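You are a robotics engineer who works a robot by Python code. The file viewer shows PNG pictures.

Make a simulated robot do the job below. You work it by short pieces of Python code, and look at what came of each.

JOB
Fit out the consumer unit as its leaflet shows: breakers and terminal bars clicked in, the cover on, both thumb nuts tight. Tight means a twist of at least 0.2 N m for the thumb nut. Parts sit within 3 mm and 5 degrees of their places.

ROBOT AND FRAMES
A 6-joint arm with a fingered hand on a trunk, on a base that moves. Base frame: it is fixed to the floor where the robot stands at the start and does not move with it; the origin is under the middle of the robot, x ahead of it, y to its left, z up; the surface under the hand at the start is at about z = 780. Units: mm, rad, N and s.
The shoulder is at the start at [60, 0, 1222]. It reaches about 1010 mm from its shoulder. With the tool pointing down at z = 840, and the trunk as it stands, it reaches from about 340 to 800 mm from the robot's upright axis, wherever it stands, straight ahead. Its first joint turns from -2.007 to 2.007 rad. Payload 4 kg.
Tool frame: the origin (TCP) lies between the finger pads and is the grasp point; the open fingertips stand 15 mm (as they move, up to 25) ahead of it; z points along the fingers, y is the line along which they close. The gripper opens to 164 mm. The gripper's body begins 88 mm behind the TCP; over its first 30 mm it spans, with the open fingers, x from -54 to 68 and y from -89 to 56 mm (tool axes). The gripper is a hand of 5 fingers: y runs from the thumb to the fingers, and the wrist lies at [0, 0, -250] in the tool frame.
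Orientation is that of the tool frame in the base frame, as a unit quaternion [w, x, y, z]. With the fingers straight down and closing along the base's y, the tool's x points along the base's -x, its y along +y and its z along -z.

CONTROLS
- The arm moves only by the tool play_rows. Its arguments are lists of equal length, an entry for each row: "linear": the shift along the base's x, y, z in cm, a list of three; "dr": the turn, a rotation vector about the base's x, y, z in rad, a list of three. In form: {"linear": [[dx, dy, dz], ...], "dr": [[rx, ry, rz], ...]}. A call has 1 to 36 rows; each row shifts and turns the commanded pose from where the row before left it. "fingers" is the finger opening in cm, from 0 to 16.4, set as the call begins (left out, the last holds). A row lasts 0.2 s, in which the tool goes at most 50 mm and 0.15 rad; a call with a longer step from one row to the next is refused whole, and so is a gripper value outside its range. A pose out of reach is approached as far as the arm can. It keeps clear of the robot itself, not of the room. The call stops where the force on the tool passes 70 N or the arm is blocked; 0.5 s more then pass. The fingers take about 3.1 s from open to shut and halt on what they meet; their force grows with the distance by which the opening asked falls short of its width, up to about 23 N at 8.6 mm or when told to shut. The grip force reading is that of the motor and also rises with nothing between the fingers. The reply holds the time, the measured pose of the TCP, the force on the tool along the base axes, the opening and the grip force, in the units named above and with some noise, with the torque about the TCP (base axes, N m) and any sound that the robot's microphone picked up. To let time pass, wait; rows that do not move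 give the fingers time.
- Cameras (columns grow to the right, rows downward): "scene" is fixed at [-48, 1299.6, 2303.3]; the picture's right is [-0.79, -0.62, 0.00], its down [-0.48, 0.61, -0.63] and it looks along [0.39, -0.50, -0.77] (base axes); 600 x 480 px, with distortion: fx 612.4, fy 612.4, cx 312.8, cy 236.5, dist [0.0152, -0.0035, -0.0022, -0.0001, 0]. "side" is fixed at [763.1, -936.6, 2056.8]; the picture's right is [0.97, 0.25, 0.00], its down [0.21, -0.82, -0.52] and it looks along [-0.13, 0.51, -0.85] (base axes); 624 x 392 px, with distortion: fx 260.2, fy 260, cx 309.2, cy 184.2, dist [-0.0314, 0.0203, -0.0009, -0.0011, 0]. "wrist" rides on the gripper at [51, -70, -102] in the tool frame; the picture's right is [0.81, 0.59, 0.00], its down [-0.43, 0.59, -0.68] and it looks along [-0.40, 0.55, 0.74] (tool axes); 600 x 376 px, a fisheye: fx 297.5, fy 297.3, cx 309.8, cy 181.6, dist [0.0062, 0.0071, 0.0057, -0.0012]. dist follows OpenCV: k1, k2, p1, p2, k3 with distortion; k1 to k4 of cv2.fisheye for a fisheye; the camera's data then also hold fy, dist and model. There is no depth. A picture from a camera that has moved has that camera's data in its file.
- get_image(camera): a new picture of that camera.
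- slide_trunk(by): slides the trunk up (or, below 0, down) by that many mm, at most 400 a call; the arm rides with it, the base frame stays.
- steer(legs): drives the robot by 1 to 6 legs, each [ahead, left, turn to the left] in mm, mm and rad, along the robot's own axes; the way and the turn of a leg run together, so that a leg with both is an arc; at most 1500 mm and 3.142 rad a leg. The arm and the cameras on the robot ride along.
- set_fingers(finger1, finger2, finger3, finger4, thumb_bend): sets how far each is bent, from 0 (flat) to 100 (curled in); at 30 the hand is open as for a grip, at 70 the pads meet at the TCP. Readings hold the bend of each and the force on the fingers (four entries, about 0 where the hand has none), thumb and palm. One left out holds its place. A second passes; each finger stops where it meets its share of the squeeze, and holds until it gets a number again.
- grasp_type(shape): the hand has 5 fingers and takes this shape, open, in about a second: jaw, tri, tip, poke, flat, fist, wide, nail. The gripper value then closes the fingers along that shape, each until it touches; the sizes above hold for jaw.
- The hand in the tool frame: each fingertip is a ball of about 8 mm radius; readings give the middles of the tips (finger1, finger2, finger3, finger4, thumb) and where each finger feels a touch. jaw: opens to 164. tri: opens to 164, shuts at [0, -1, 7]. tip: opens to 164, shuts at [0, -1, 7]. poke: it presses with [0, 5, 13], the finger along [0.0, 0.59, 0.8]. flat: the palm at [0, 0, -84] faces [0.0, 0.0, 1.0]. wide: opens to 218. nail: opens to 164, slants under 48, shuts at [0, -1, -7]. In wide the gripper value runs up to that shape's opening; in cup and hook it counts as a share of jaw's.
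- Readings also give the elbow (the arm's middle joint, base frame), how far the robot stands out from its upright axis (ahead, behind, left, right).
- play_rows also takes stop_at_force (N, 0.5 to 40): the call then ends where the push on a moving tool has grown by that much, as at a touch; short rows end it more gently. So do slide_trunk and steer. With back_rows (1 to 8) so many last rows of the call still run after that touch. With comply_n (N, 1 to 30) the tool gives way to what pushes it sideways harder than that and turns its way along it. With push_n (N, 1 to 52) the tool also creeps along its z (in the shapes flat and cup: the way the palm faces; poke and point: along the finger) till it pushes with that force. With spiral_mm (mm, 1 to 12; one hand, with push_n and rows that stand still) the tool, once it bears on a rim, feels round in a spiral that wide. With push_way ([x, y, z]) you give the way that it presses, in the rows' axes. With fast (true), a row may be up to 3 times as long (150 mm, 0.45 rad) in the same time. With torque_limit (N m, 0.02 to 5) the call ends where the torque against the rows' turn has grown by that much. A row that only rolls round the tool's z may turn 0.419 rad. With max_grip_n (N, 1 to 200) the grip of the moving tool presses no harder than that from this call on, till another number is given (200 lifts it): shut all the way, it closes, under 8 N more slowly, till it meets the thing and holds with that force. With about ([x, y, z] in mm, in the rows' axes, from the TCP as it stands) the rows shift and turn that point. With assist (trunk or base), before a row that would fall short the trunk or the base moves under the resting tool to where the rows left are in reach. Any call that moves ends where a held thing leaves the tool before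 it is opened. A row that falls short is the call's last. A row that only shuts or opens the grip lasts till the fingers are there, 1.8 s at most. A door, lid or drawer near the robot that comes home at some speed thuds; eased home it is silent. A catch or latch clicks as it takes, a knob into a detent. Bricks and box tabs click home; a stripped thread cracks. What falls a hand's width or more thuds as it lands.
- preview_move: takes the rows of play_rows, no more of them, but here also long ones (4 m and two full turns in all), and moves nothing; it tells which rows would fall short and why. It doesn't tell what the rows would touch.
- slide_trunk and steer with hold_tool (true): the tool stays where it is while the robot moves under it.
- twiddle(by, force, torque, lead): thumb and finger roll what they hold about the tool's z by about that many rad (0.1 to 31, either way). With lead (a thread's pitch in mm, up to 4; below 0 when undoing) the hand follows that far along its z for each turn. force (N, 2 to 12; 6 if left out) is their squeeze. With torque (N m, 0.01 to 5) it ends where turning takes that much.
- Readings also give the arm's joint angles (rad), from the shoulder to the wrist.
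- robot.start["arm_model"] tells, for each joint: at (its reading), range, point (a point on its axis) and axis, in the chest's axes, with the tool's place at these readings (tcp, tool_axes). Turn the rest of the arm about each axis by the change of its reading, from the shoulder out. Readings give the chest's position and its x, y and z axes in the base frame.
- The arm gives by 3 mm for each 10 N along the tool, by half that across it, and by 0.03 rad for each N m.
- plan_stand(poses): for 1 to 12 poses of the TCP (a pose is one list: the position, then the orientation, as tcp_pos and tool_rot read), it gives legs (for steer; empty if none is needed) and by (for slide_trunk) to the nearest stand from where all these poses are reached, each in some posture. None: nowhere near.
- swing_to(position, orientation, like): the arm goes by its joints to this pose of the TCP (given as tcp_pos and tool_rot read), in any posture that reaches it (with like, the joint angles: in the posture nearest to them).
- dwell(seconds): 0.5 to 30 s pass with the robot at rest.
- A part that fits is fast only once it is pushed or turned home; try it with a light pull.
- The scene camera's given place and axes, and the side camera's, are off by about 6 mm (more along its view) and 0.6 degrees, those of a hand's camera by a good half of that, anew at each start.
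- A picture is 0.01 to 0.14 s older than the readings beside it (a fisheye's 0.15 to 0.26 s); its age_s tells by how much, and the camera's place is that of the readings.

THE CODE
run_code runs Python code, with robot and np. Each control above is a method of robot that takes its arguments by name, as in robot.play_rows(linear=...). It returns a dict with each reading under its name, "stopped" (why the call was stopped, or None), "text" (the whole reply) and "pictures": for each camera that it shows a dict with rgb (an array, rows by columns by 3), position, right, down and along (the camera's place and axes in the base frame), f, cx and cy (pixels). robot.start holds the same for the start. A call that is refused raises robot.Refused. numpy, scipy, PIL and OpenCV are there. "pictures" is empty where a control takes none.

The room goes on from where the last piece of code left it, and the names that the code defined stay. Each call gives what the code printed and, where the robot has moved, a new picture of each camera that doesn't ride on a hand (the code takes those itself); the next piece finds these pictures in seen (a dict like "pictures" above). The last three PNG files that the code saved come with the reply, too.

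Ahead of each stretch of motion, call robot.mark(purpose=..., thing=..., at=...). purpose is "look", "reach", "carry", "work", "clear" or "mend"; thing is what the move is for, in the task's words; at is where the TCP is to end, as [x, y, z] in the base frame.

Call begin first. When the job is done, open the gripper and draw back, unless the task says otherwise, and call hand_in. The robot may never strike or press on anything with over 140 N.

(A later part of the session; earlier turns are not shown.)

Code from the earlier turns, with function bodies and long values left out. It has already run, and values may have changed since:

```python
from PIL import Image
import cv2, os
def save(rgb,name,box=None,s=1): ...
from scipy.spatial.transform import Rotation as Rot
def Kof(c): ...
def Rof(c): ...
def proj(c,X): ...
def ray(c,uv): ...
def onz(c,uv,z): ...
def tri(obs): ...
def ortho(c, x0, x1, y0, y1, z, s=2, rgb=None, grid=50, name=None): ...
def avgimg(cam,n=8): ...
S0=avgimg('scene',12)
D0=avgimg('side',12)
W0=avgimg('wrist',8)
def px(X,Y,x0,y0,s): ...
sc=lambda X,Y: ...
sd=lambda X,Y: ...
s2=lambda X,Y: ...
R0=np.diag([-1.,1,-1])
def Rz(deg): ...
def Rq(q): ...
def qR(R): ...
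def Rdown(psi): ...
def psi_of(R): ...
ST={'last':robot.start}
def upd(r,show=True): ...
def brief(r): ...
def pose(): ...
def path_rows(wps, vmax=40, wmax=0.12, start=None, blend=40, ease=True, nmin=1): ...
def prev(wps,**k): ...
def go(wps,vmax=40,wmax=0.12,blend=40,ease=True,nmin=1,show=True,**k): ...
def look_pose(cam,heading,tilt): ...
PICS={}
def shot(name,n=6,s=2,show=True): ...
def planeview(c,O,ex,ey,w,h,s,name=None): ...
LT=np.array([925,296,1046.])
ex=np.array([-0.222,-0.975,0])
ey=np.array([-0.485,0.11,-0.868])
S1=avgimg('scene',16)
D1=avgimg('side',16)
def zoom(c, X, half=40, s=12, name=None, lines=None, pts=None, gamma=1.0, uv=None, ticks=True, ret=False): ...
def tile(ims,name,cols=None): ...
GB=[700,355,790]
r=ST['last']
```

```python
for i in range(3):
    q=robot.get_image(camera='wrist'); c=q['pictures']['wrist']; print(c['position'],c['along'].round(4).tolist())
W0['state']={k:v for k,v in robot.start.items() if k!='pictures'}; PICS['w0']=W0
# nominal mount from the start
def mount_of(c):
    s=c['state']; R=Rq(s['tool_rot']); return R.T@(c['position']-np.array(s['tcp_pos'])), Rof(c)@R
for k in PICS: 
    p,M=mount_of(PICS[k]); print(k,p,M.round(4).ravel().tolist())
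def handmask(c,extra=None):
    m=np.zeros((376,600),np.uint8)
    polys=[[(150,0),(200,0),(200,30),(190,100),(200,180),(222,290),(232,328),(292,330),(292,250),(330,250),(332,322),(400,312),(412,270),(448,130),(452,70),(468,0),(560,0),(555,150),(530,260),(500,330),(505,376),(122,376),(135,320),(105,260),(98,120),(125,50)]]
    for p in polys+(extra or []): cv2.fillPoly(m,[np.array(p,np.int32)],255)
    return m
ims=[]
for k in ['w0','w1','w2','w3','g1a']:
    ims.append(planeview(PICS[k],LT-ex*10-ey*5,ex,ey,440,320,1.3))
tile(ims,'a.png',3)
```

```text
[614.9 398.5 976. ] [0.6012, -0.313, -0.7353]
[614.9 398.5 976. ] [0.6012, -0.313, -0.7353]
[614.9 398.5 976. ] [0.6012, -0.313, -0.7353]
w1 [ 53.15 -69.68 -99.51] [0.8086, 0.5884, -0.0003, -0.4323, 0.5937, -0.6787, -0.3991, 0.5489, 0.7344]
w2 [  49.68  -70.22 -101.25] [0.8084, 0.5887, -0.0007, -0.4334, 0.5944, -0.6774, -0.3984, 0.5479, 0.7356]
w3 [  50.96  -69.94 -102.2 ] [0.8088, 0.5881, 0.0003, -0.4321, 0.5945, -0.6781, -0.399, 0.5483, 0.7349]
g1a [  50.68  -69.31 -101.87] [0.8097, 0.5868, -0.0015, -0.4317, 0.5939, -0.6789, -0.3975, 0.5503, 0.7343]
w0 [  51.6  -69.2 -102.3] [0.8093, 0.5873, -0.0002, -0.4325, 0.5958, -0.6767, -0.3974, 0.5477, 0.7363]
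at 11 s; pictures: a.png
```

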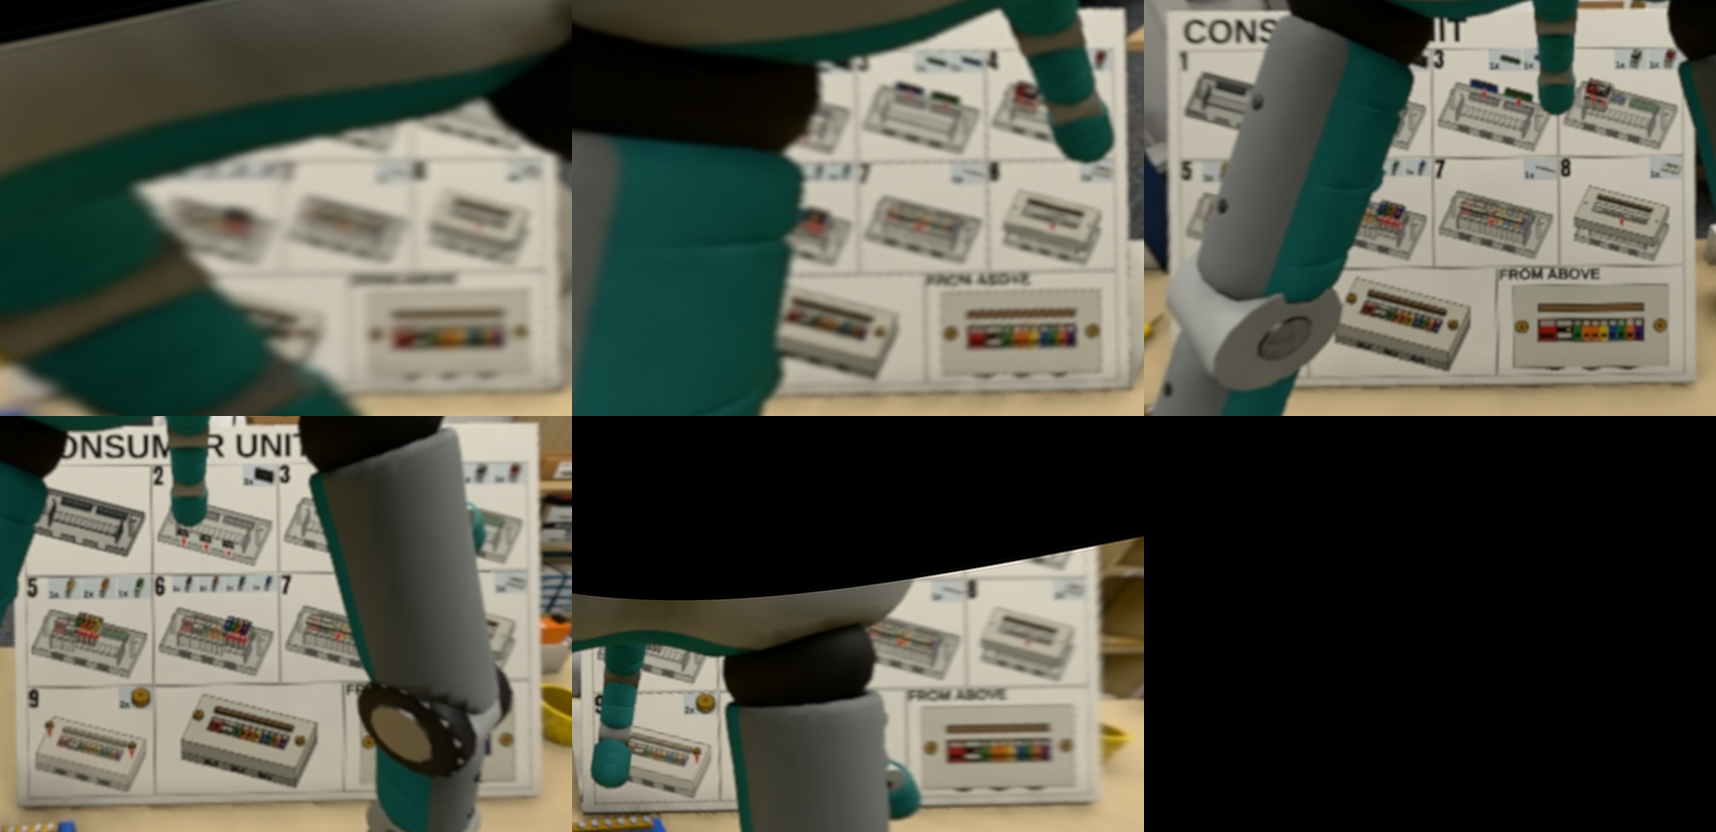

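```python
from scipy.optimize import least_squares
from scipy import ndimage as ndi
MNOM=Rof(W0)@R0   # camera axes (rows) in the tool frame
PNOM=np.array([51.3,-69.6,-102.2])
def tool_from_cam(c):
    c=c.get('raw',c); R=Rof(c).T@MNOM; return c['position']-R@PNOM,R
def corr(c,d):
    raw=c.get('raw',c); p,R=tool_from_cam(raw)
    o=dict(c); o['raw']={k:raw[k] for k in ('position','right','down','along')}
    Rc=Rot.from_rotvec(np.asarray(d[3:6])).as_matrix()@Rof(raw)
    o['position']=raw['position']+R@np.asarray(d[:3]); o['right'],o['down'],o['along']=Rc
    return o
sL=2.0; O=LT-ex*10-ey*5
keys=['w0','w1','w2','w3','g1a']; V={};Mk={}
for k in keys:
    c=PICS[k]; V[k]=cv2.cvtColor(planeview(c,O,ex,ey,440,320,sL),cv2.COLOR_RGB2GRAY).astype(np.float32)
    extra=[[(180,70),(275,70),(275,140),(200,160)],[(290,205),(332,205),(332,330),(290,330)],[(365,160),(440,160),(440,270),(400,270)]] if k=='g1a' else None
    mm=dict(c); mm['rgb']=255-handmask(c,extra); Mk[k]=planeview(mm,O,ex,ey,440,320,sL)>200
OBS=[];PT=[]
h=22;sr=20
for ref in ['w2','w3']:
  for a in range(60,830,36):
    for b in range(60,590,36):
        if not Mk[ref][b-h:b+h+1,a-h:a+h+1].all(): continue
        if ref=='w3' and Mk['w2'][b-h:b+h+1,a-h:a+h+1].all(): continue
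        T=V[ref][b-h:b+h+1,a-h:a+h+1]; gy,gx=np.gradient(ndi.gaussian_filter(T,2))
        ev=np.linalg.eigvalsh([[(gx*gx).mean(),(gx*gy).mean()],[(gx*gy).mean(),(gy*gy).mean()]])
        if ev[0]<2.5: continue
        X=O+ex*a/sL+ey*b/sL; ob=[(ref,proj(PICS[ref],X))]
        for k in keys:
            if k==ref: continue
            if b-h-sr<0 or a-h-sr<0 or not Mk[k][b-h-6:b+h+7,a-h-6:a+h+7].all(): continue
            Rm=cv2.matchTemplate(ndi.gaussian_filter(V[k],1.5)[b-h-sr:b+h+sr+1,a-h-sr:a+h+sr+1],ndi.gaussian_filter(V[ref],1.5)[b-h:b+h+1,a-h:a+h+1],cv2.TM_CCOEFF_NORMED)
            j,i=np.unravel_index(Rm.argmax(),Rm.shape)
            if Rm.max()<0.85 or min(i,j)==0 or i>=Rm.shape[1]-1 or j>=Rm.shape[0]-1: continue
            di=0.5*(Rm[j,i-1]-Rm[j,i+1])/(Rm[j,i-1]-2*Rm[j,i]+Rm[j,i+1]); dj=0.5*(Rm[j-1,i]-Rm[j+1,i])/(Rm[j-1,i]-2*Rm[j,i]+Rm[j+1,i])
            ob.append((k,proj(PICS[k],O+ex*(a+i+di-sr)/sL+ey*(b+j+dj-sr)/sL)))
        if len(ob)>1: OBS.append(ob); PT.append([a/sL,b/sL])
print(len(OBS),{k:sum(any(o[0]==k for o in ob) for ob in OBS) for k in keys})
nL=np.cross(ex,ey); nL/=np.linalg.norm(nL)
def leafres(d,pl):
    C={k:corr(PICS[k],d) for k in keys}; n=nL+pl[0]*ex+pl[1]*ey; n/=np.linalg.norm(n); o=O+ex*220+ey*160+nL*pl[2]; res=[]
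    for ob in OBS:
        Xs=[];w=[]
        for k,uv in ob:
            r=ray(C[k],uv); t=(o-C[k]['position'])@n/(r@n); Xs.append(C[k]['position']+t*r); w.append((r@n)**2/t**2)
        X=np.average(Xs,0,w)
        for k,uv in ob: res+=list(proj(C[k],X)-uv)
    return np.array(res)
f=lambda x: np.r_[leafres(np.r_[x[:3],x[3:6]/1000],x[6:]*[.01,.01,1])/0.25,x[:3]/3,x[3:6]/6]
print('before',np.std(leafres(np.zeros(6),np.zeros(3))))
s=least_squares(f,np.zeros(9),loss='soft_l1'); print(s.x,np.sqrt(np.diag(np.linalg.inv(s.jac.T@s.jac))),np.std(s.fun[:-6])*.25)
DM=np.r_[s.x[:3],s.x[3:6]/1000]
c=corr(PICS['g1a'],DM); p,R=tool_from_cam(c); print(p)
def ball_lines(c,X,r=8,col=(255,255,0)):
    v=X-c['position']; v/=np.linalg.norm(v); a=np.cross(v,[0,0,1.]); a/=np.linalg.norm(a); b=np.cross(v,a)
    q=[X+r*(np.cos(t)*a+np.sin(t)*b) for t in np.linspace(0,2*np.pi,25)]
    return [(q[i],q[i+1],col) for i in range(24)]
L=[]
for t in c['state']['fingertips']:
    L+=ball_lines(c,p+R@np.array(t)); 
zoom(c,None,(130,100),5,'a.png',lines=L,uv=(325,160));
```

```text
74 {'w0': 36, 'w1': 63, 'w2': 67, 'w3': 21, 'g1a': 8}
before 1.4687164051721446
[-11.41  -8.02 -19.12  -9.53  -9.99  -1.93   0.81  -0.94  -6.1 ] [0.86 1.42 2.15 0.8  1.68 0.59 0.18 0.26 0.91] 0.5200053030112463
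[691.43 357.96 873.92]
a.png origin (195, 60) scale 5
at 11 s; pictures: a.png
```

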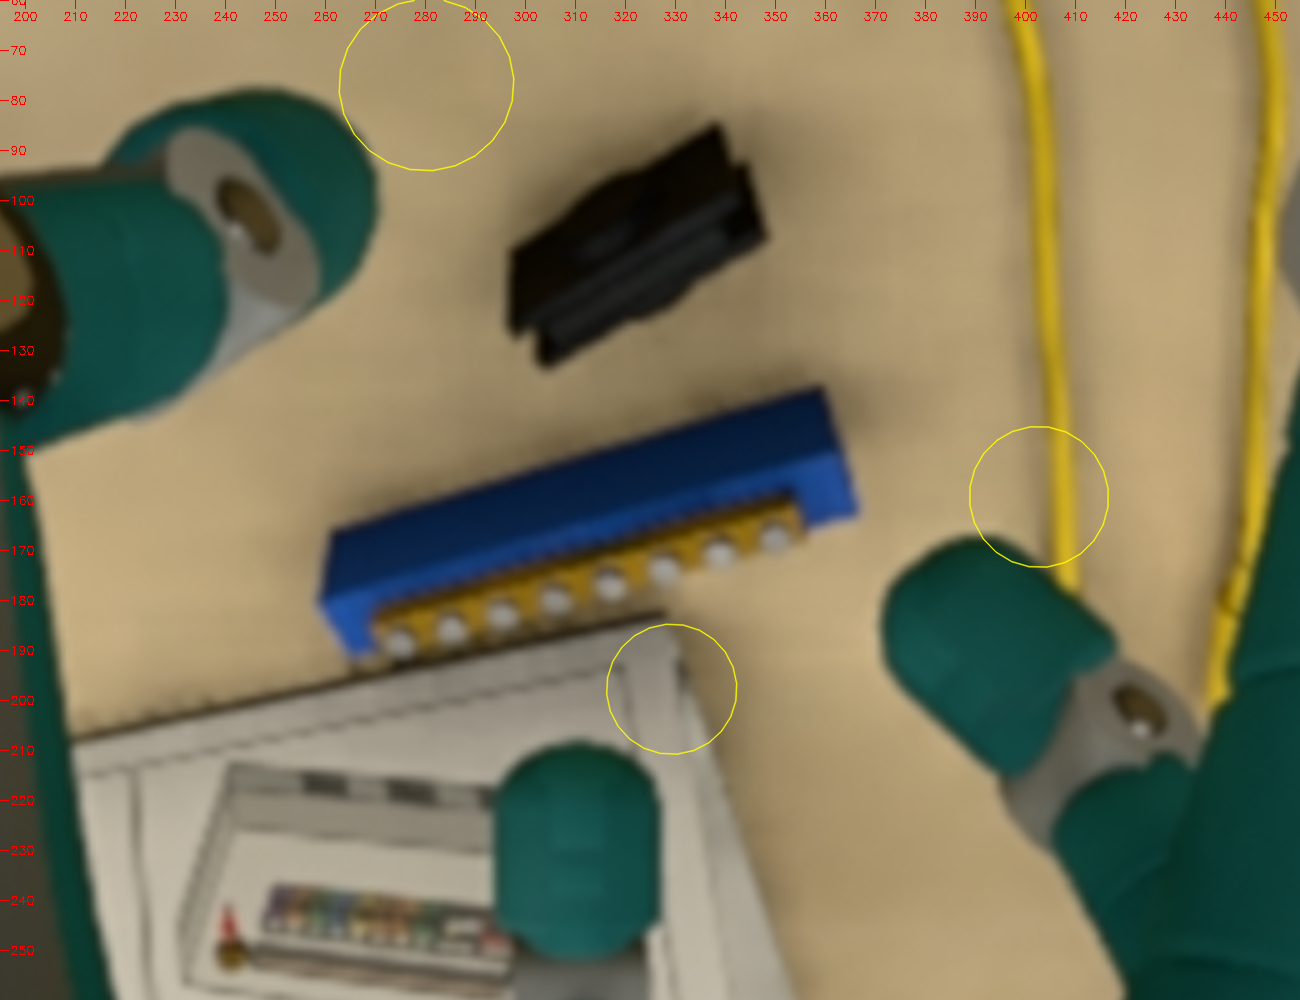

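```python
def leafres2(C,pl,use):
    n=nL+pl[0]*ex+pl[1]*ey; n/=np.linalg.norm(n); o=O+ex*220+ey*160+nL*pl[2]; out=[]
    for ob in OBS:
        ob=[q for q in ob if q[0] in use]
        if len(ob)<2: continue
        Xs=[];w=[]
        for k,uv in ob:
            r=ray(C[k],uv); t=(o-C[k]['position'])@n/(r@n); Xs.append(C[k]['position']+t*r); w.append((r@n)**2/t**2)
        X=np.average(Xs,0,w)
        for k,uv in ob: out.append((k,uv,proj(C[k],X)-uv))
    return out
C0={k:PICS[k] for k in keys}
for use in (['w2','w3'],['w1','w2'],['w0','w2'],['w2','w3','g1a'],keys):
    s=least_squares(lambda x: np.concatenate([q[2] for q in leafres2(C0,x*[.01,.01,1],use)]),np.zeros(3))
    print(use,s.x,np.std(s.fun))
out=leafres2(C0,s.x*[.01,.01,1],keys)
ims=[]
for k in keys:
    im=cv2.resize(PICS[k]['rgb'],None,fx=1,fy=1).copy()
    for kk,uv,e in out:
        if kk==k: cv2.arrowedLine(im,tuple(np.round(uv).astype(int).tolist()),tuple(np.round(uv+e*10).astype(int).tolist()),(255,0,0),1)
    ims.append(im)
tile(ims,'a.png',3)
c=PICS['g1a']; p,R=tool_from_cam(c); L=[]
for t in c['state']['fingertips']: L+=ball_lines(c,p+R@np.array(t))
zoom(c,None,(130,100),5,'b.png',lines=L,uv=(325,160));
print([ (k,PICS[k]['age_s']) for k in keys])
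```

```text
['w2', 'w3'] [-0.64  0.65 13.1 ] 0.14311445643762272
['w1', 'w2'] [-3.09 -2.98 -2.36] 1.0140716400621232
['w0', 'w2'] [-3.36 -2.29 -3.98] 0.7644999206831535
['w2', 'w3', 'g1a'] [ 2.7   5.09 12.78] 0.7418169649756802
['w0', 'w1', 'w2', 'w3', 'g1a'] [ 2.4  -2.51  4.3 ] 1.183743708684713
b.png origin (195, 60) scale 5
[('w0', 0.218), ('w1', 0.235), ('w2', 0.23), ('w3', 0.226), ('g1a', 0.236)]
at 11 s; pictures: a.png, b.png
```

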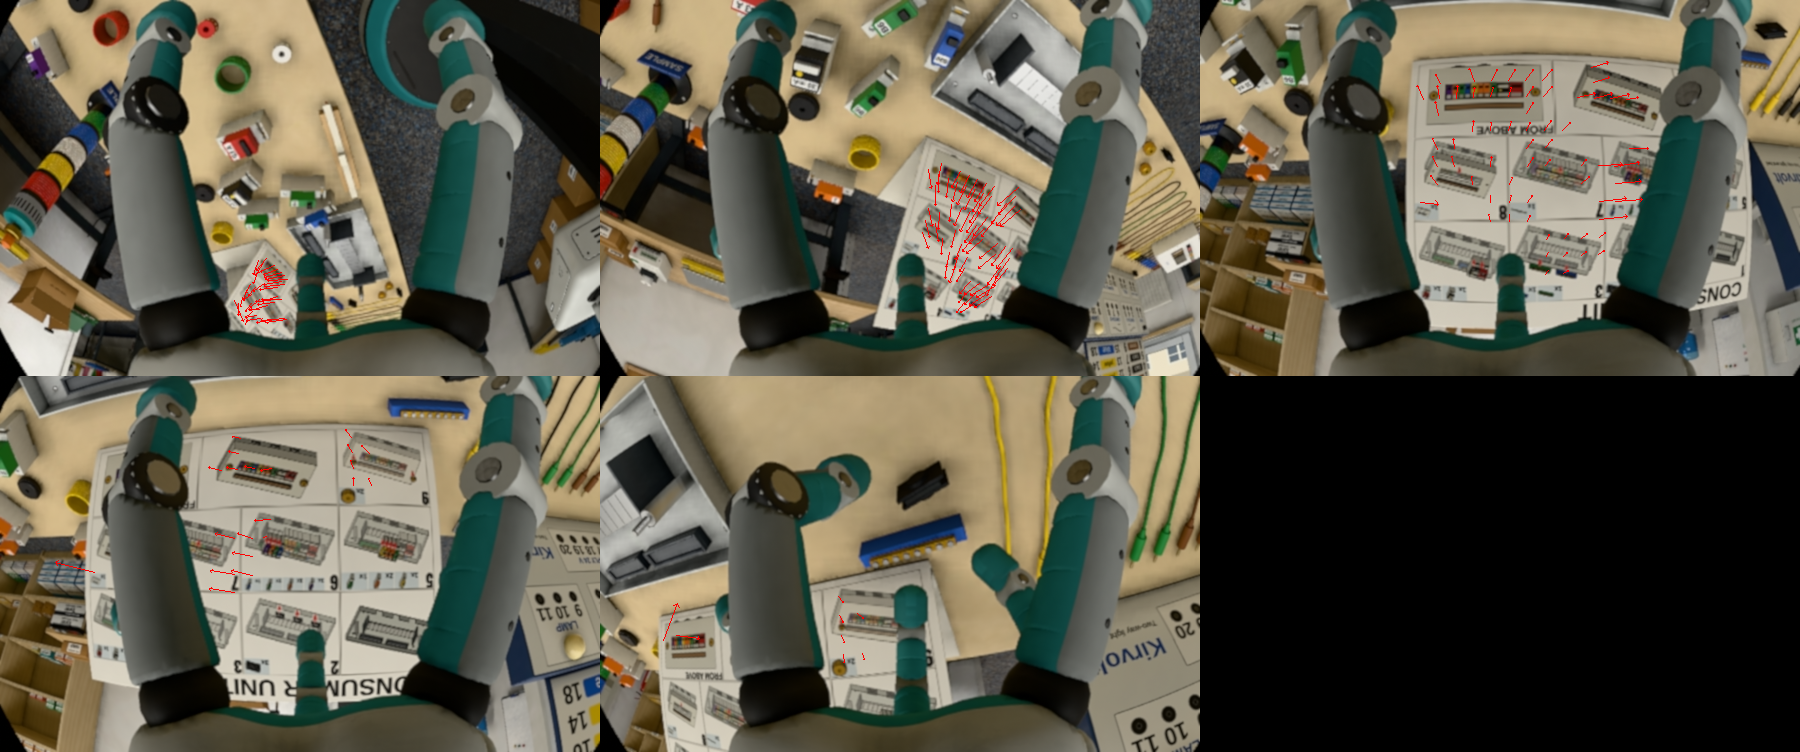

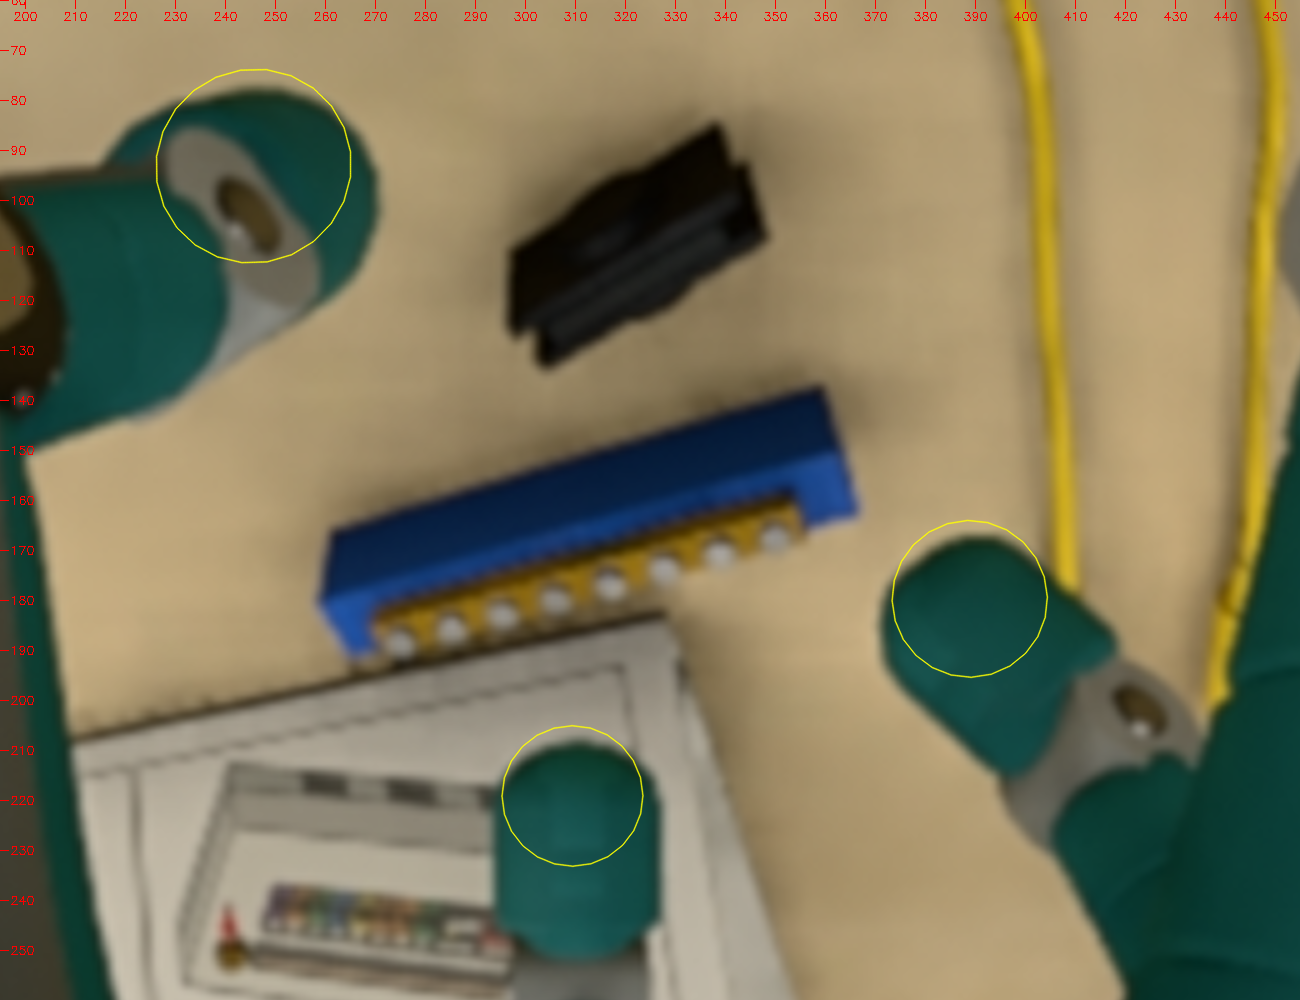

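```python
def mk(k,d,intr=(0,0,0,0),dv=None):
    c=corr(PICS[k],d); c['f']=297.5+intr[0]; c['fy']=297.3+intr[0]; c['cx']=309.8+intr[1]; c['cy']=181.6+intr[2]; c['dist']=PICS[k]['dist']+np.array([intr[3]/100,0,0,0])
    if dv is not None:
        c['position']=c['position']+dv[:3]; c['right'],c['down'],c['along']=Rot.from_rotvec(dv[3:]/1000).as_matrix()@Rof(c)
    return c
def rs(C,pl,use=keys): return np.concatenate([q[2] for q in leafres2(C,np.asarray(pl)*[.01,.01,1],use)])
f=lambda x: np.r_[rs({k:mk(k,np.r_[x[:3],x[3:6]/1000],x[9:13]) for k in keys},x[6:9])/.25,x[:3]/2,x[3:6]/6]
s=least_squares(f,np.zeros(13),loss='soft_l1'); print('intr',s.x,np.std(s.fun[:-6])*.25)
f=lambda x: np.r_[rs({k:mk(k,np.r_[x[:3],x[3:6]/1000],dv=x[9+6*i:15+6*i]) for i,k in enumerate(keys)},x[6:9])/.2,x[:3]/2,x[3:6]/6,x[9:]/np.tile([1,1,1,2,2,2],5)]
s=least_squares(f,np.zeros(39),loss='soft_l1'); print('views',s.x[:9],'\n',s.x[9:].reshape(5,6),np.std(s.fun[:-36])*.2)
for k in keys: print(k,PICS[k]['state']['chest position'],PICS[k]['state']['chest axes'],PICS[k]['state']['robot x, y, heading'])
```

```text
intr [ 13.06 -25.68   0.54  -7.96 -31.19  -1.14  -0.23  -0.37   4.92  11.78   6.73  -6.4    0.61] 0.36810461096343955
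views [  0.97  -1.63  -0.9   -2.93  -0.72 -10.75  -0.68   0.08   7.98] 
 [[  0.02  -0.39   0.29   0.59   1.5   -1.45]
 [  0.55  -0.18   0.18   0.36   3.75  -0.96]
 [ -0.72   1.53  -0.32  -1.95  -2.56   6.26]
 [ -0.11   0.95  -0.41   0.54   0.54   0.41]
 [  0.19  -6.59   0.23  -0.32 -27.35  -0.95]] 0.21853755602783942
w0 [1.1, -0.7, 1221.4] [[1.0, 0.0, -0.0005], [0.0, 1.0, 0.0005], [0.0005, -0.0005, 1.0]] [-1.6, -0.8, 0.005]
w1 [-0.1, -0.4, 1223.2] [[1.0, 0.0, -0.0011], [0.0, 1.0, -0.0003], [0.0011, 0.0003, 1.0]] [-1.6, -0.8, 0.005]
w2 [1.7, 1.4, 1221.7] [[1.0, 0.0, -0.0017], [0.0, 1.0, -0.0011], [0.0017, 0.0011, 1.0]] [-1.6, -0.8, 0.005]
w3 [2.4, 1.6, 1221.6] [[1.0, 0.0, -0.0019], [0.0, 1.0, -0.0016], [0.0019, 0.0016, 1.0]] [-1.6, -0.8, 0.005]
g1a [2.2, 3.4, 1221.1] [[1.0, 0.0, -0.0022], [0.0, 1.0, -0.0023], [0.0022, 0.0023, 1.0]] [-1.6, -0.8, 0.005]
at 11 s; pictures: none, as the robot has not moved
```

```python
F={}
F['nutR']=(O+ex*(1660-1144)/1.3+ey*326/1.3)
F['nutL']=(O+ex*(1522-1144)/1.3+ey*327/1.3)
F['nut9']=(O+ex*143/1.3+ey*(702-416)/1.3)
F['BL']=(O+ex*22/1.3+ey*(803-416)/1.3)
F['BR']=(O+ex*(1693-1144)/1.3+ey*382/1.3)
ims=[]
for n in F:
    for k in keys: 
        ims.append(zoom(PICS[k],F[n],15,10,pts=[F[n]]))
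tile(ims,'a.png',5)
for n in F: print(n,[np.round(proj(PICS[k],F[n]))-15 for k in keys])
```

```text
nutR [array([246., 248.]), array([321., 157.]), array([218.,  79.]), array([88., 87.]), array([ 46., 256.])]
nutL [array([267., 268.]), array([373., 180.]), array([319.,  76.]), array([162.,  78.]), array([ 88., 254.])]
nut9 [array([290., 301.]), array([433., 223.]), array([476., 111.]), array([331., 101.]), array([217., 278.])]
BL [array([312., 291.]), array([463., 199.]), array([523.,  59.]), array([410.,  39.]), array([305., 178.])]
BR [array([250., 228.]), array([314., 125.]), array([199.,  45.]), array([79., 58.]), array([ 39., 228.])]
at 11 s; pictures: a.png
```

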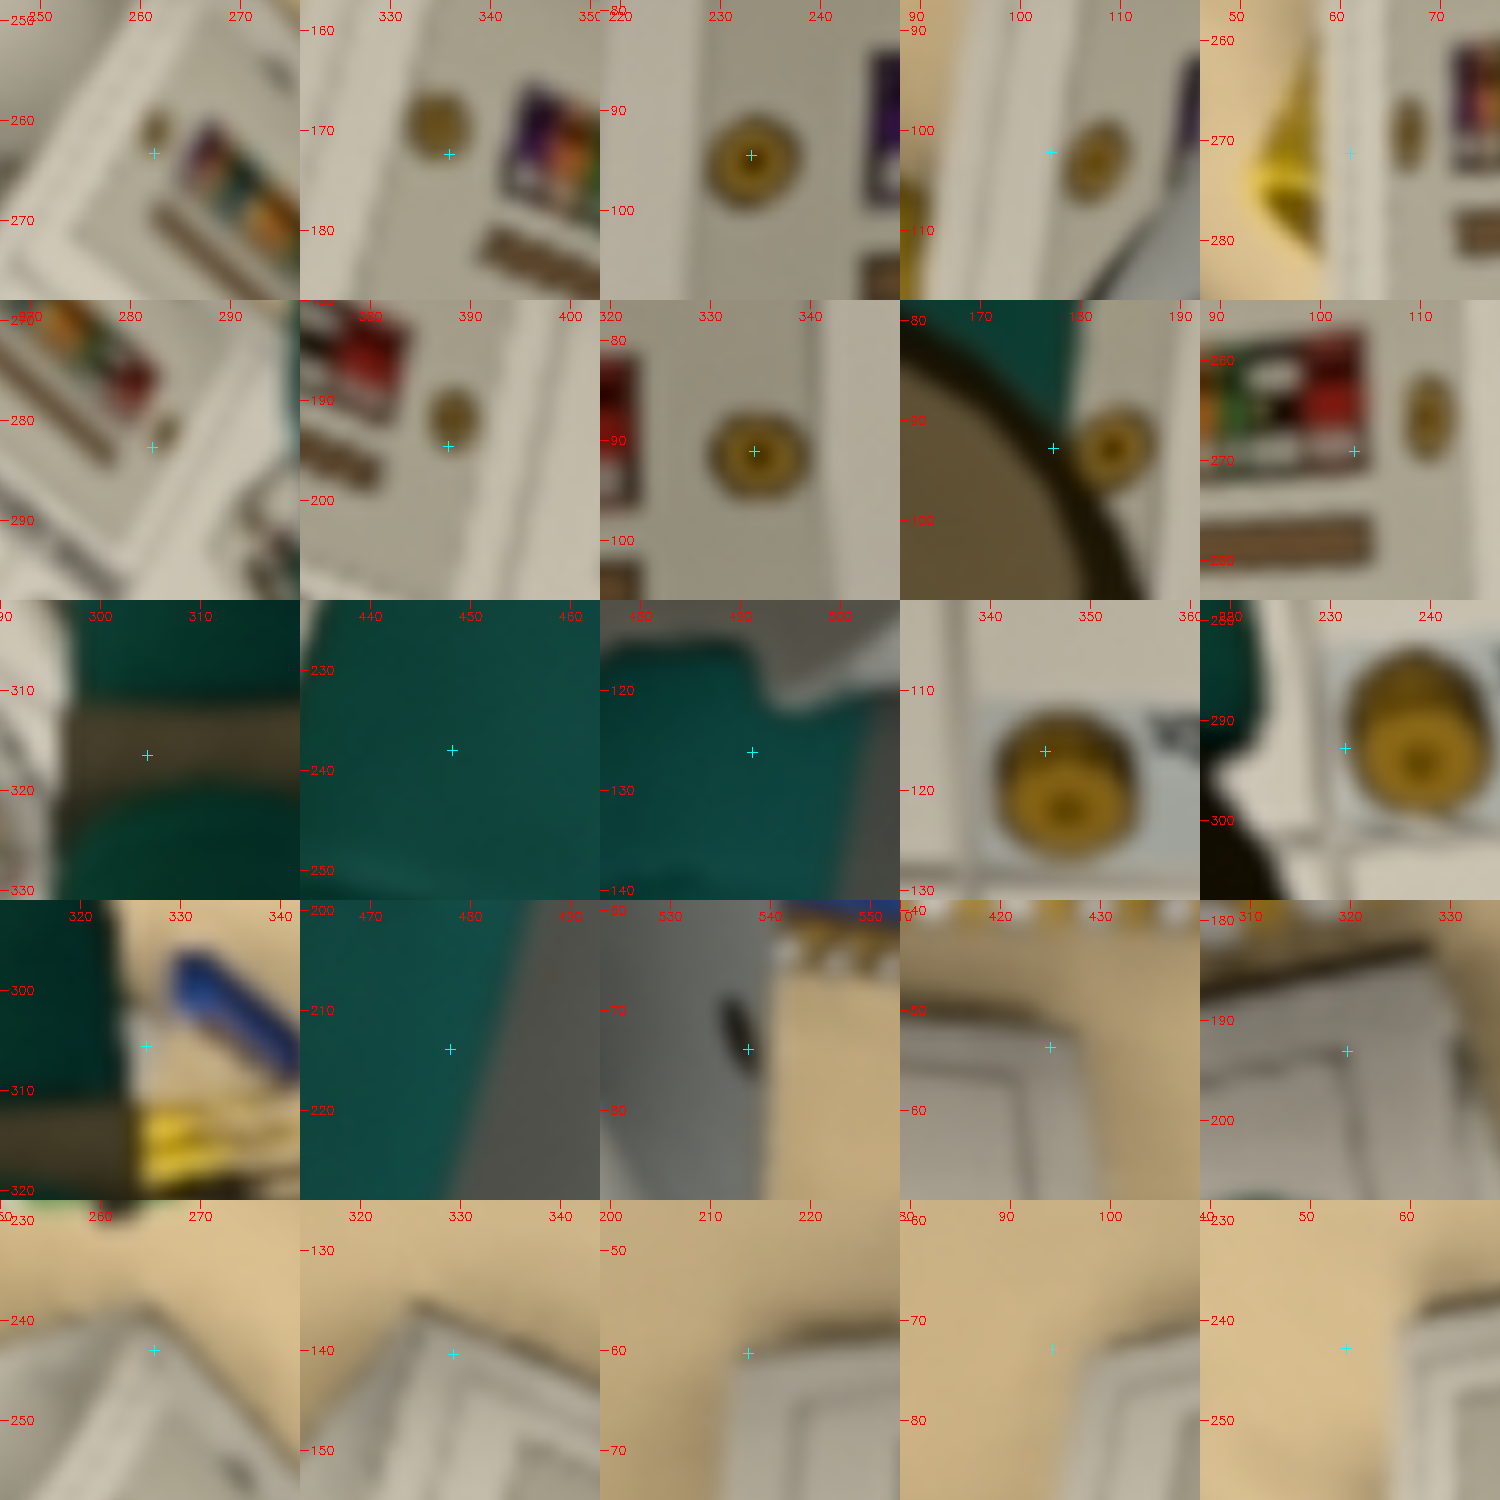

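```python
FT={'nutR':{'w0':(261.5,261.3),'w1':(334.7,169.8),'w2':(233.4,95.2),'w3':(107.6,103.2),'g1a':(66.9,269.5)},
'nutL':{'w0':(283.6,281.3),'w1':(388.3,192.0),'w2':(334.9,91.7),'w3':(183.2,92.9),'g1a':(110.8,265.9)},
'nut9':{'w3':(347.7,122.0),'g1a':(238.9,294.3)},'frBL':{'w3':(421.8,56.6),'g1a':(319.6,192.9)}}
for n,o in FT.items(): print(n,tri([(PICS[k],np.array(v)) for k,v in o.items()]))
G={'disc':tri([(PICS['w0'],np.array([204,192.])),(PICS['w1'],np.array([203.5,109.])),(PICS['w2'],np.array([97,106.]))])[0],
'uBR':tri([(PICS['w1'],np.array([332,96.])),(PICS['w3'],np.array([40,41.])),(PICS['g1a'],np.array([5,221.]))])[0],
'screw1':tri([(PICS['g1a'],np.array([350,167.5])),(PICS['w3'],np.array([461,40.]))])[0],
'screwR':tri([(PICS['w1'],np.array([355,84.])),(PICS['w3'],np.array([55,12.5]))])[0],
'green':tri([(PICS['g1a'],np.array([531,190.])),(PICS['w3'],np.array([543,112.]))])[0]}
ims=[]
for n in G:
    print(n,G[n])
    for k in keys: ims.append(zoom(PICS[k],G[n],15,10,pts=[G[n]]))
tile(ims,'a.png',5)
```

```text
nutR (array([724.78, -54.66, 825.91]), [array([-1.4,  0.1]), array([-0.3,  1.3]), array([ 2.2, -1.4]), array([-0.1, -1.9]), array([-1.5, -0.2])])
nutL (array([747.11,  52.69, 825.28]), [array([-1.6,  0.1]), array([-0.4,  1.2]), array([ 2.9, -2.3]), array([-0. , -2.2]), array([-1.8, -0.1])])
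nut9 (array([808.75, 222.86, 857.02]), [array([-0.3, -0.7]), array([0.5, 0.7])])
frBL (array([787.84, 319.03, 786.19]), [array([-0.3, -0.8]), array([0.6, 1. ])])
disc [ 690.84 -270.94  794.54]
uBR [ 611.81 -102.03  807.4 ]
screw1 [758.79 358.79 802.78]
screwR [595.61 -74.2  784.93]
green [903.48 531.71 783.57]
at 11 s; pictures: a.png
```

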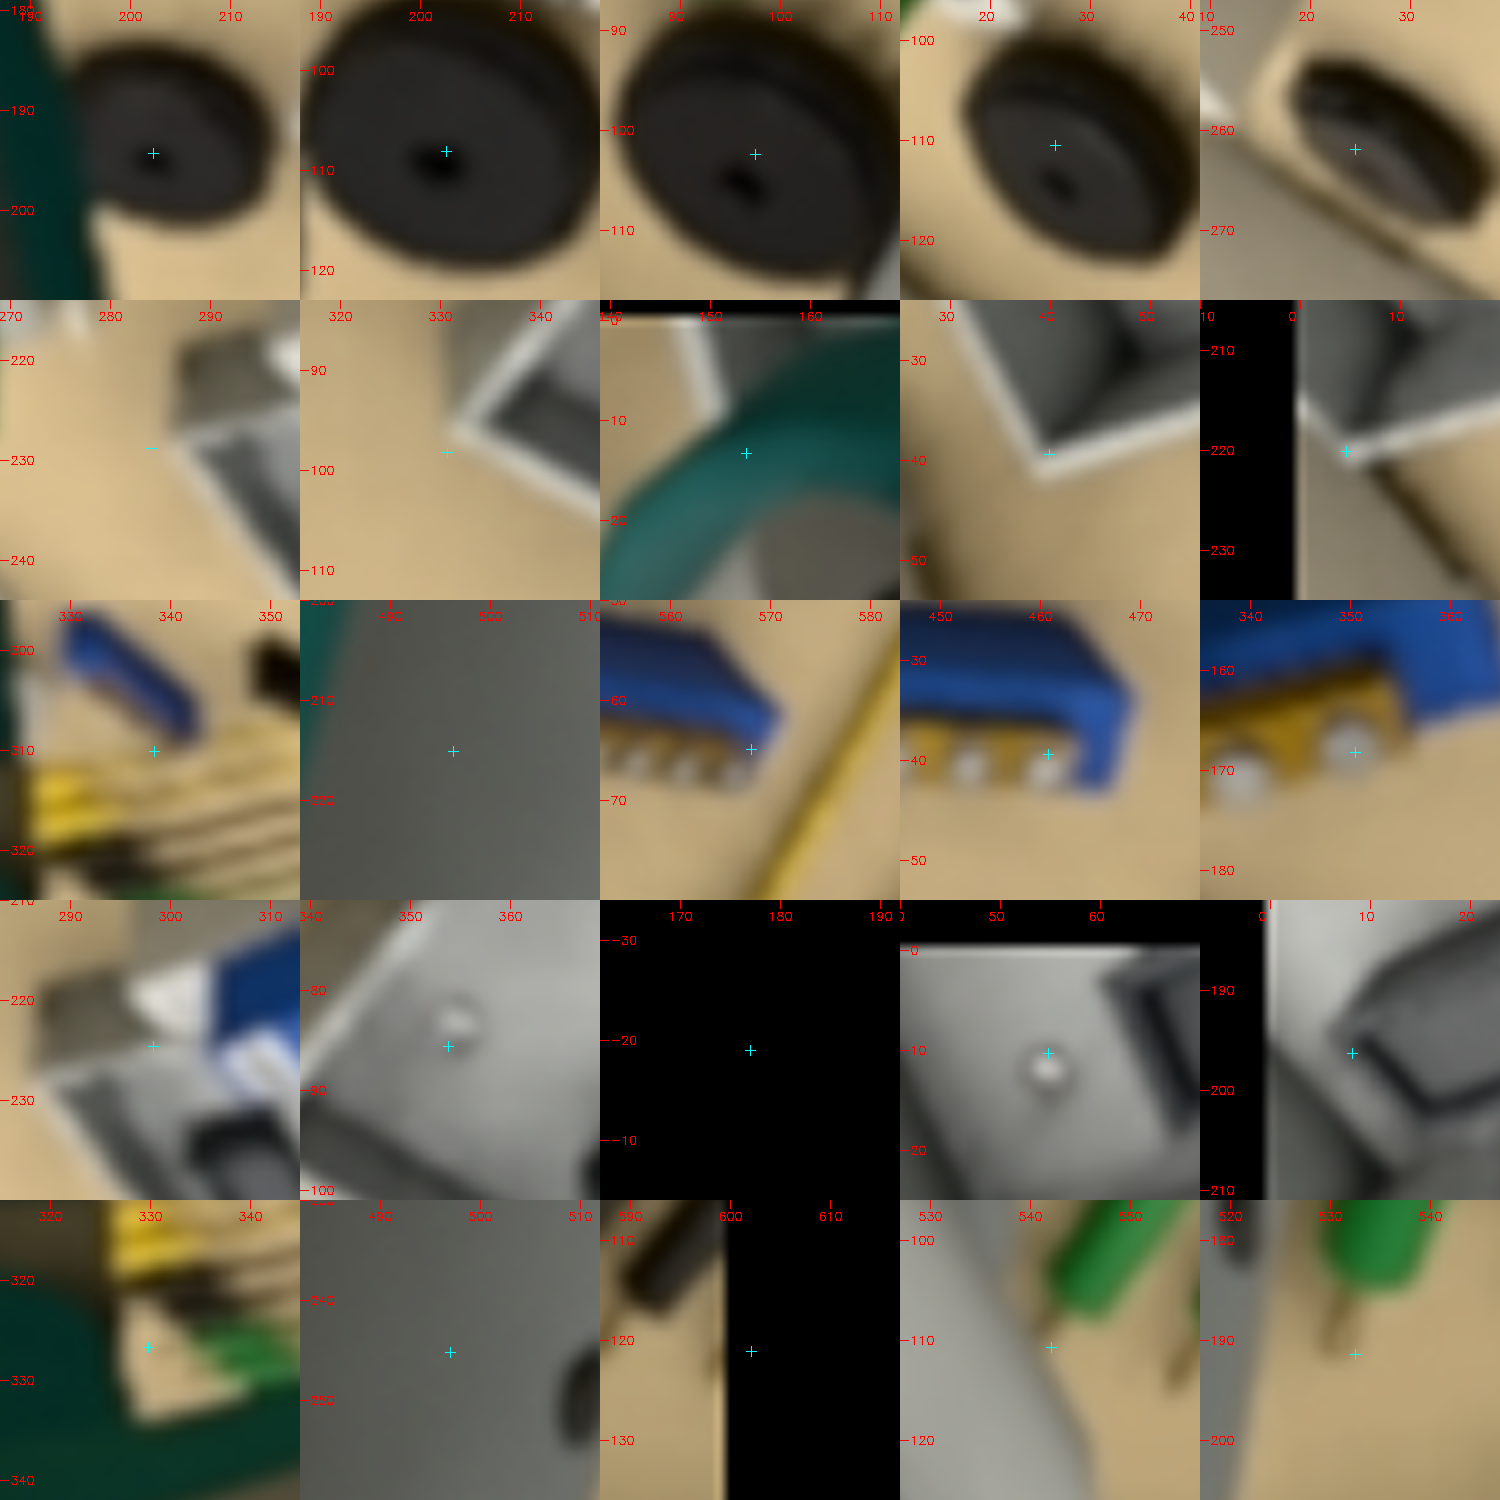

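```python
FT.update({'disc':{'w0':(202.3,195.0),'w1':(201.8,109.5),'w2':(96.2,105.5),'w3':(26.9,114.6)},
'uBR':{'w0':(286.6,228.4),'w1':(332.4,95.8),'w3':(39.6,40.8),'g1a':(5.3,220.6)},
'screw1':{'w2':(566.6,67.3),'w3':(460.5,41.2),'g1a':(349.7,167.5)},
'screw2':{'w2':(561.3,66.7),'w3':(453.0,40.8),'g1a':(338.8,170.7)},
'screwR':{'w1':(355.0,83.6),'w3':(54.8,12.2)}})
def ba(FT,pv=(0.3,0.7),pm=(2.5,5),intr=None,show=True,OB=None):
    names=list(FT); ks=sorted({k for o in FT.values() for k in o})
    X0=np.array([tri([(PICS[k],np.array(v)) for k,v in FT[n].items()])[0] for n in names])
    def cams(x): return {k:mk(k,np.r_[x[:3],x[3:6]/1000],x[6:10],x[10+6*i:16+6*i]) for i,k in enumerate(ks)}
    def f(x):
        C=cams(x); X=x[10+6*len(ks):].reshape(-1,3); r=[]
        for j,n in enumerate(names):
            for k,v in FT[n].items(): r+=list((proj(C[k],X[j])-v)/0.3)
        return np.r_[r,x[:3]/pm[0],x[3:6]/pm[1],x[6:10]/(intr or 1e-3),x[10:10+6*len(ks)]/np.tile([pv[0]]*3+[pv[1]]*3,len(ks))]
    s=least_squares(f,np.r_[np.zeros(10+6*len(ks)),X0.ravel()])
    nr=sum(len(o) for o in FT.values())*2
    if show:
        sd=np.sqrt(np.diag(np.linalg.inv(s.jac.T@s.jac)))
        print('mount',s.x[:6],'+-',sd[:6],'intr',s.x[6:10],'rms',np.std(s.fun[:nr])*.3,'cost',2*s.cost)
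        for i,k in enumerate(ks): print('  ',k,s.x[10+6*i:16+6*i])
    return s,dict(zip(names,s.x[10+6*len(ks):].reshape(-1,3))),cams(s.x)
s,XX,CC=ba(FT); print(XX)
s,XX,CC=ba(FT,pv=(1,4)); print(XX)
s,XX,CC=ba(FT,intr=3)
s,XX,CC=ba(FT,pm=(30,50))
```

```text
mount [ 0.31 -7.13 -2.69 -4.61 -1.26 -1.31] +- [1.46 1.35 1.96 1.94 2.07 2.11] intr [-0.  0.  0. -0.] rms 0.238694475370702 cost 84.12430080373208
   g1a [ 0.08  0.03  0.3   0.18  0.45 -1.44]
   w0 [-0.21  0.08 -0.16 -0.52 -0.7  -0.2 ]
   w1 [ 0.49 -0.33  0.21  0.95  1.12 -0.15]
   w2 [-0.17  0.22 -0.14 -0.28 -1.4   2.33]
   w3 [-0.19  0.01 -0.2  -0.42  0.52 -0.57]
{'nutR': array([719.72, -60.19, 823.79]), 'nutL': array([742.78,  47.98, 823.03]), 'nut9': array([801.31, 221.34, 857.51]), 'frBL': array([780.79, 318.  , 786.13]), 'disc': array([ 687.64, -278.12,  795.49]), 'uBR': array([ 604.35, -106.81,  806.3 ]), 'screw1': array([753.28, 357.62, 802.06]), 'screw2': array([752.68, 348.62, 801.46]), 'screwR': array([588.56, -79.06, 783.42])}
mount [-0.21 -2.72 -1.29 -2.21  2.13 -1.59] +- [2.16 2.03 2.38 3.31 3.05 3.6 ] intr [-0.  0.  0. -0.] rms 0.10409648565117714 cost 16.237220193651368
   g1a [ 0.49  0.19  0.45  1.5   1.09 -3.76]
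   w0 [ 0.08  0.13 -0.1  -1.14  1.45 -1.77]
   w1 [ 0.49 -0.52  0.07  1.31  2.35 -0.63]
   w2 [-0.58  0.17  0.11 -1.8  -4.26  5.2 ]
   w3 [-0.48  0.03 -0.53 -1.29  0.73 -0.04]
{'nutR': array([722.99, -59.14, 824.82]), 'nutL': array([746.19,  48.63, 823.82]), 'nut9': array([804.59, 221.42, 858.01]), 'frBL': array([784.54, 317.5 , 786.89]), 'disc': array([ 690.79, -276.37,  796.85]), 'uBR': array([ 607.7 , -105.32,  807.2 ]), 'screw1': array([757.05, 357.06, 802.62]), 'screw2': array([756.46, 348.12, 802.01]), 'screwR': array([592.3 , -77.68, 784.4 ])}
mount [ 1.06 -4.69 -3.35  5.24 -6.51 -0.06] +- [1.64 1.73 2.01 3.37 3.65 2.25] intr [ 1.39  2.76  2.41 -0.68] rms 0.19252707839089372 cost 48.08212512661607
   g1a [ 0.14  0.02  0.14  0.23 -0.05 -0.29]
   w0 [-0.11  0.09 -0.1  -0.23 -0.38 -0.25]
   w1 [ 0.27 -0.29  0.21  0.72  0.96 -0.38]
   w2 [-0.12  0.25 -0.09 -0.24 -0.85  1.13]
   w3 [-0.17 -0.07 -0.16 -0.38  0.2  -0.21]
mount [  0.05 -10.03  -3.49  -5.45  -5.84  -2.55] +- [1.95 1.96 3.47 2.35 2.63 2.89] intr [-0.  0.  0. -0.] rms 0.23508739719840546 cost 69.85426491567588
   g1a [-0.03 -0.07  0.24  0.12  0.62 -1.13]
   w0 [-0.28  0.08 -0.19 -0.61 -0.95 -0.18]
   w1 [ 0.5  -0.33  0.14  0.83  1.15 -0.15]
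   w2 [-0.02  0.18 -0.16 -0.08 -1.29  2.2 ]
   w3 [-0.17  0.14 -0.03 -0.26  0.46 -0.75]
at 11 s; pictures: none, as the robot has not moved
```

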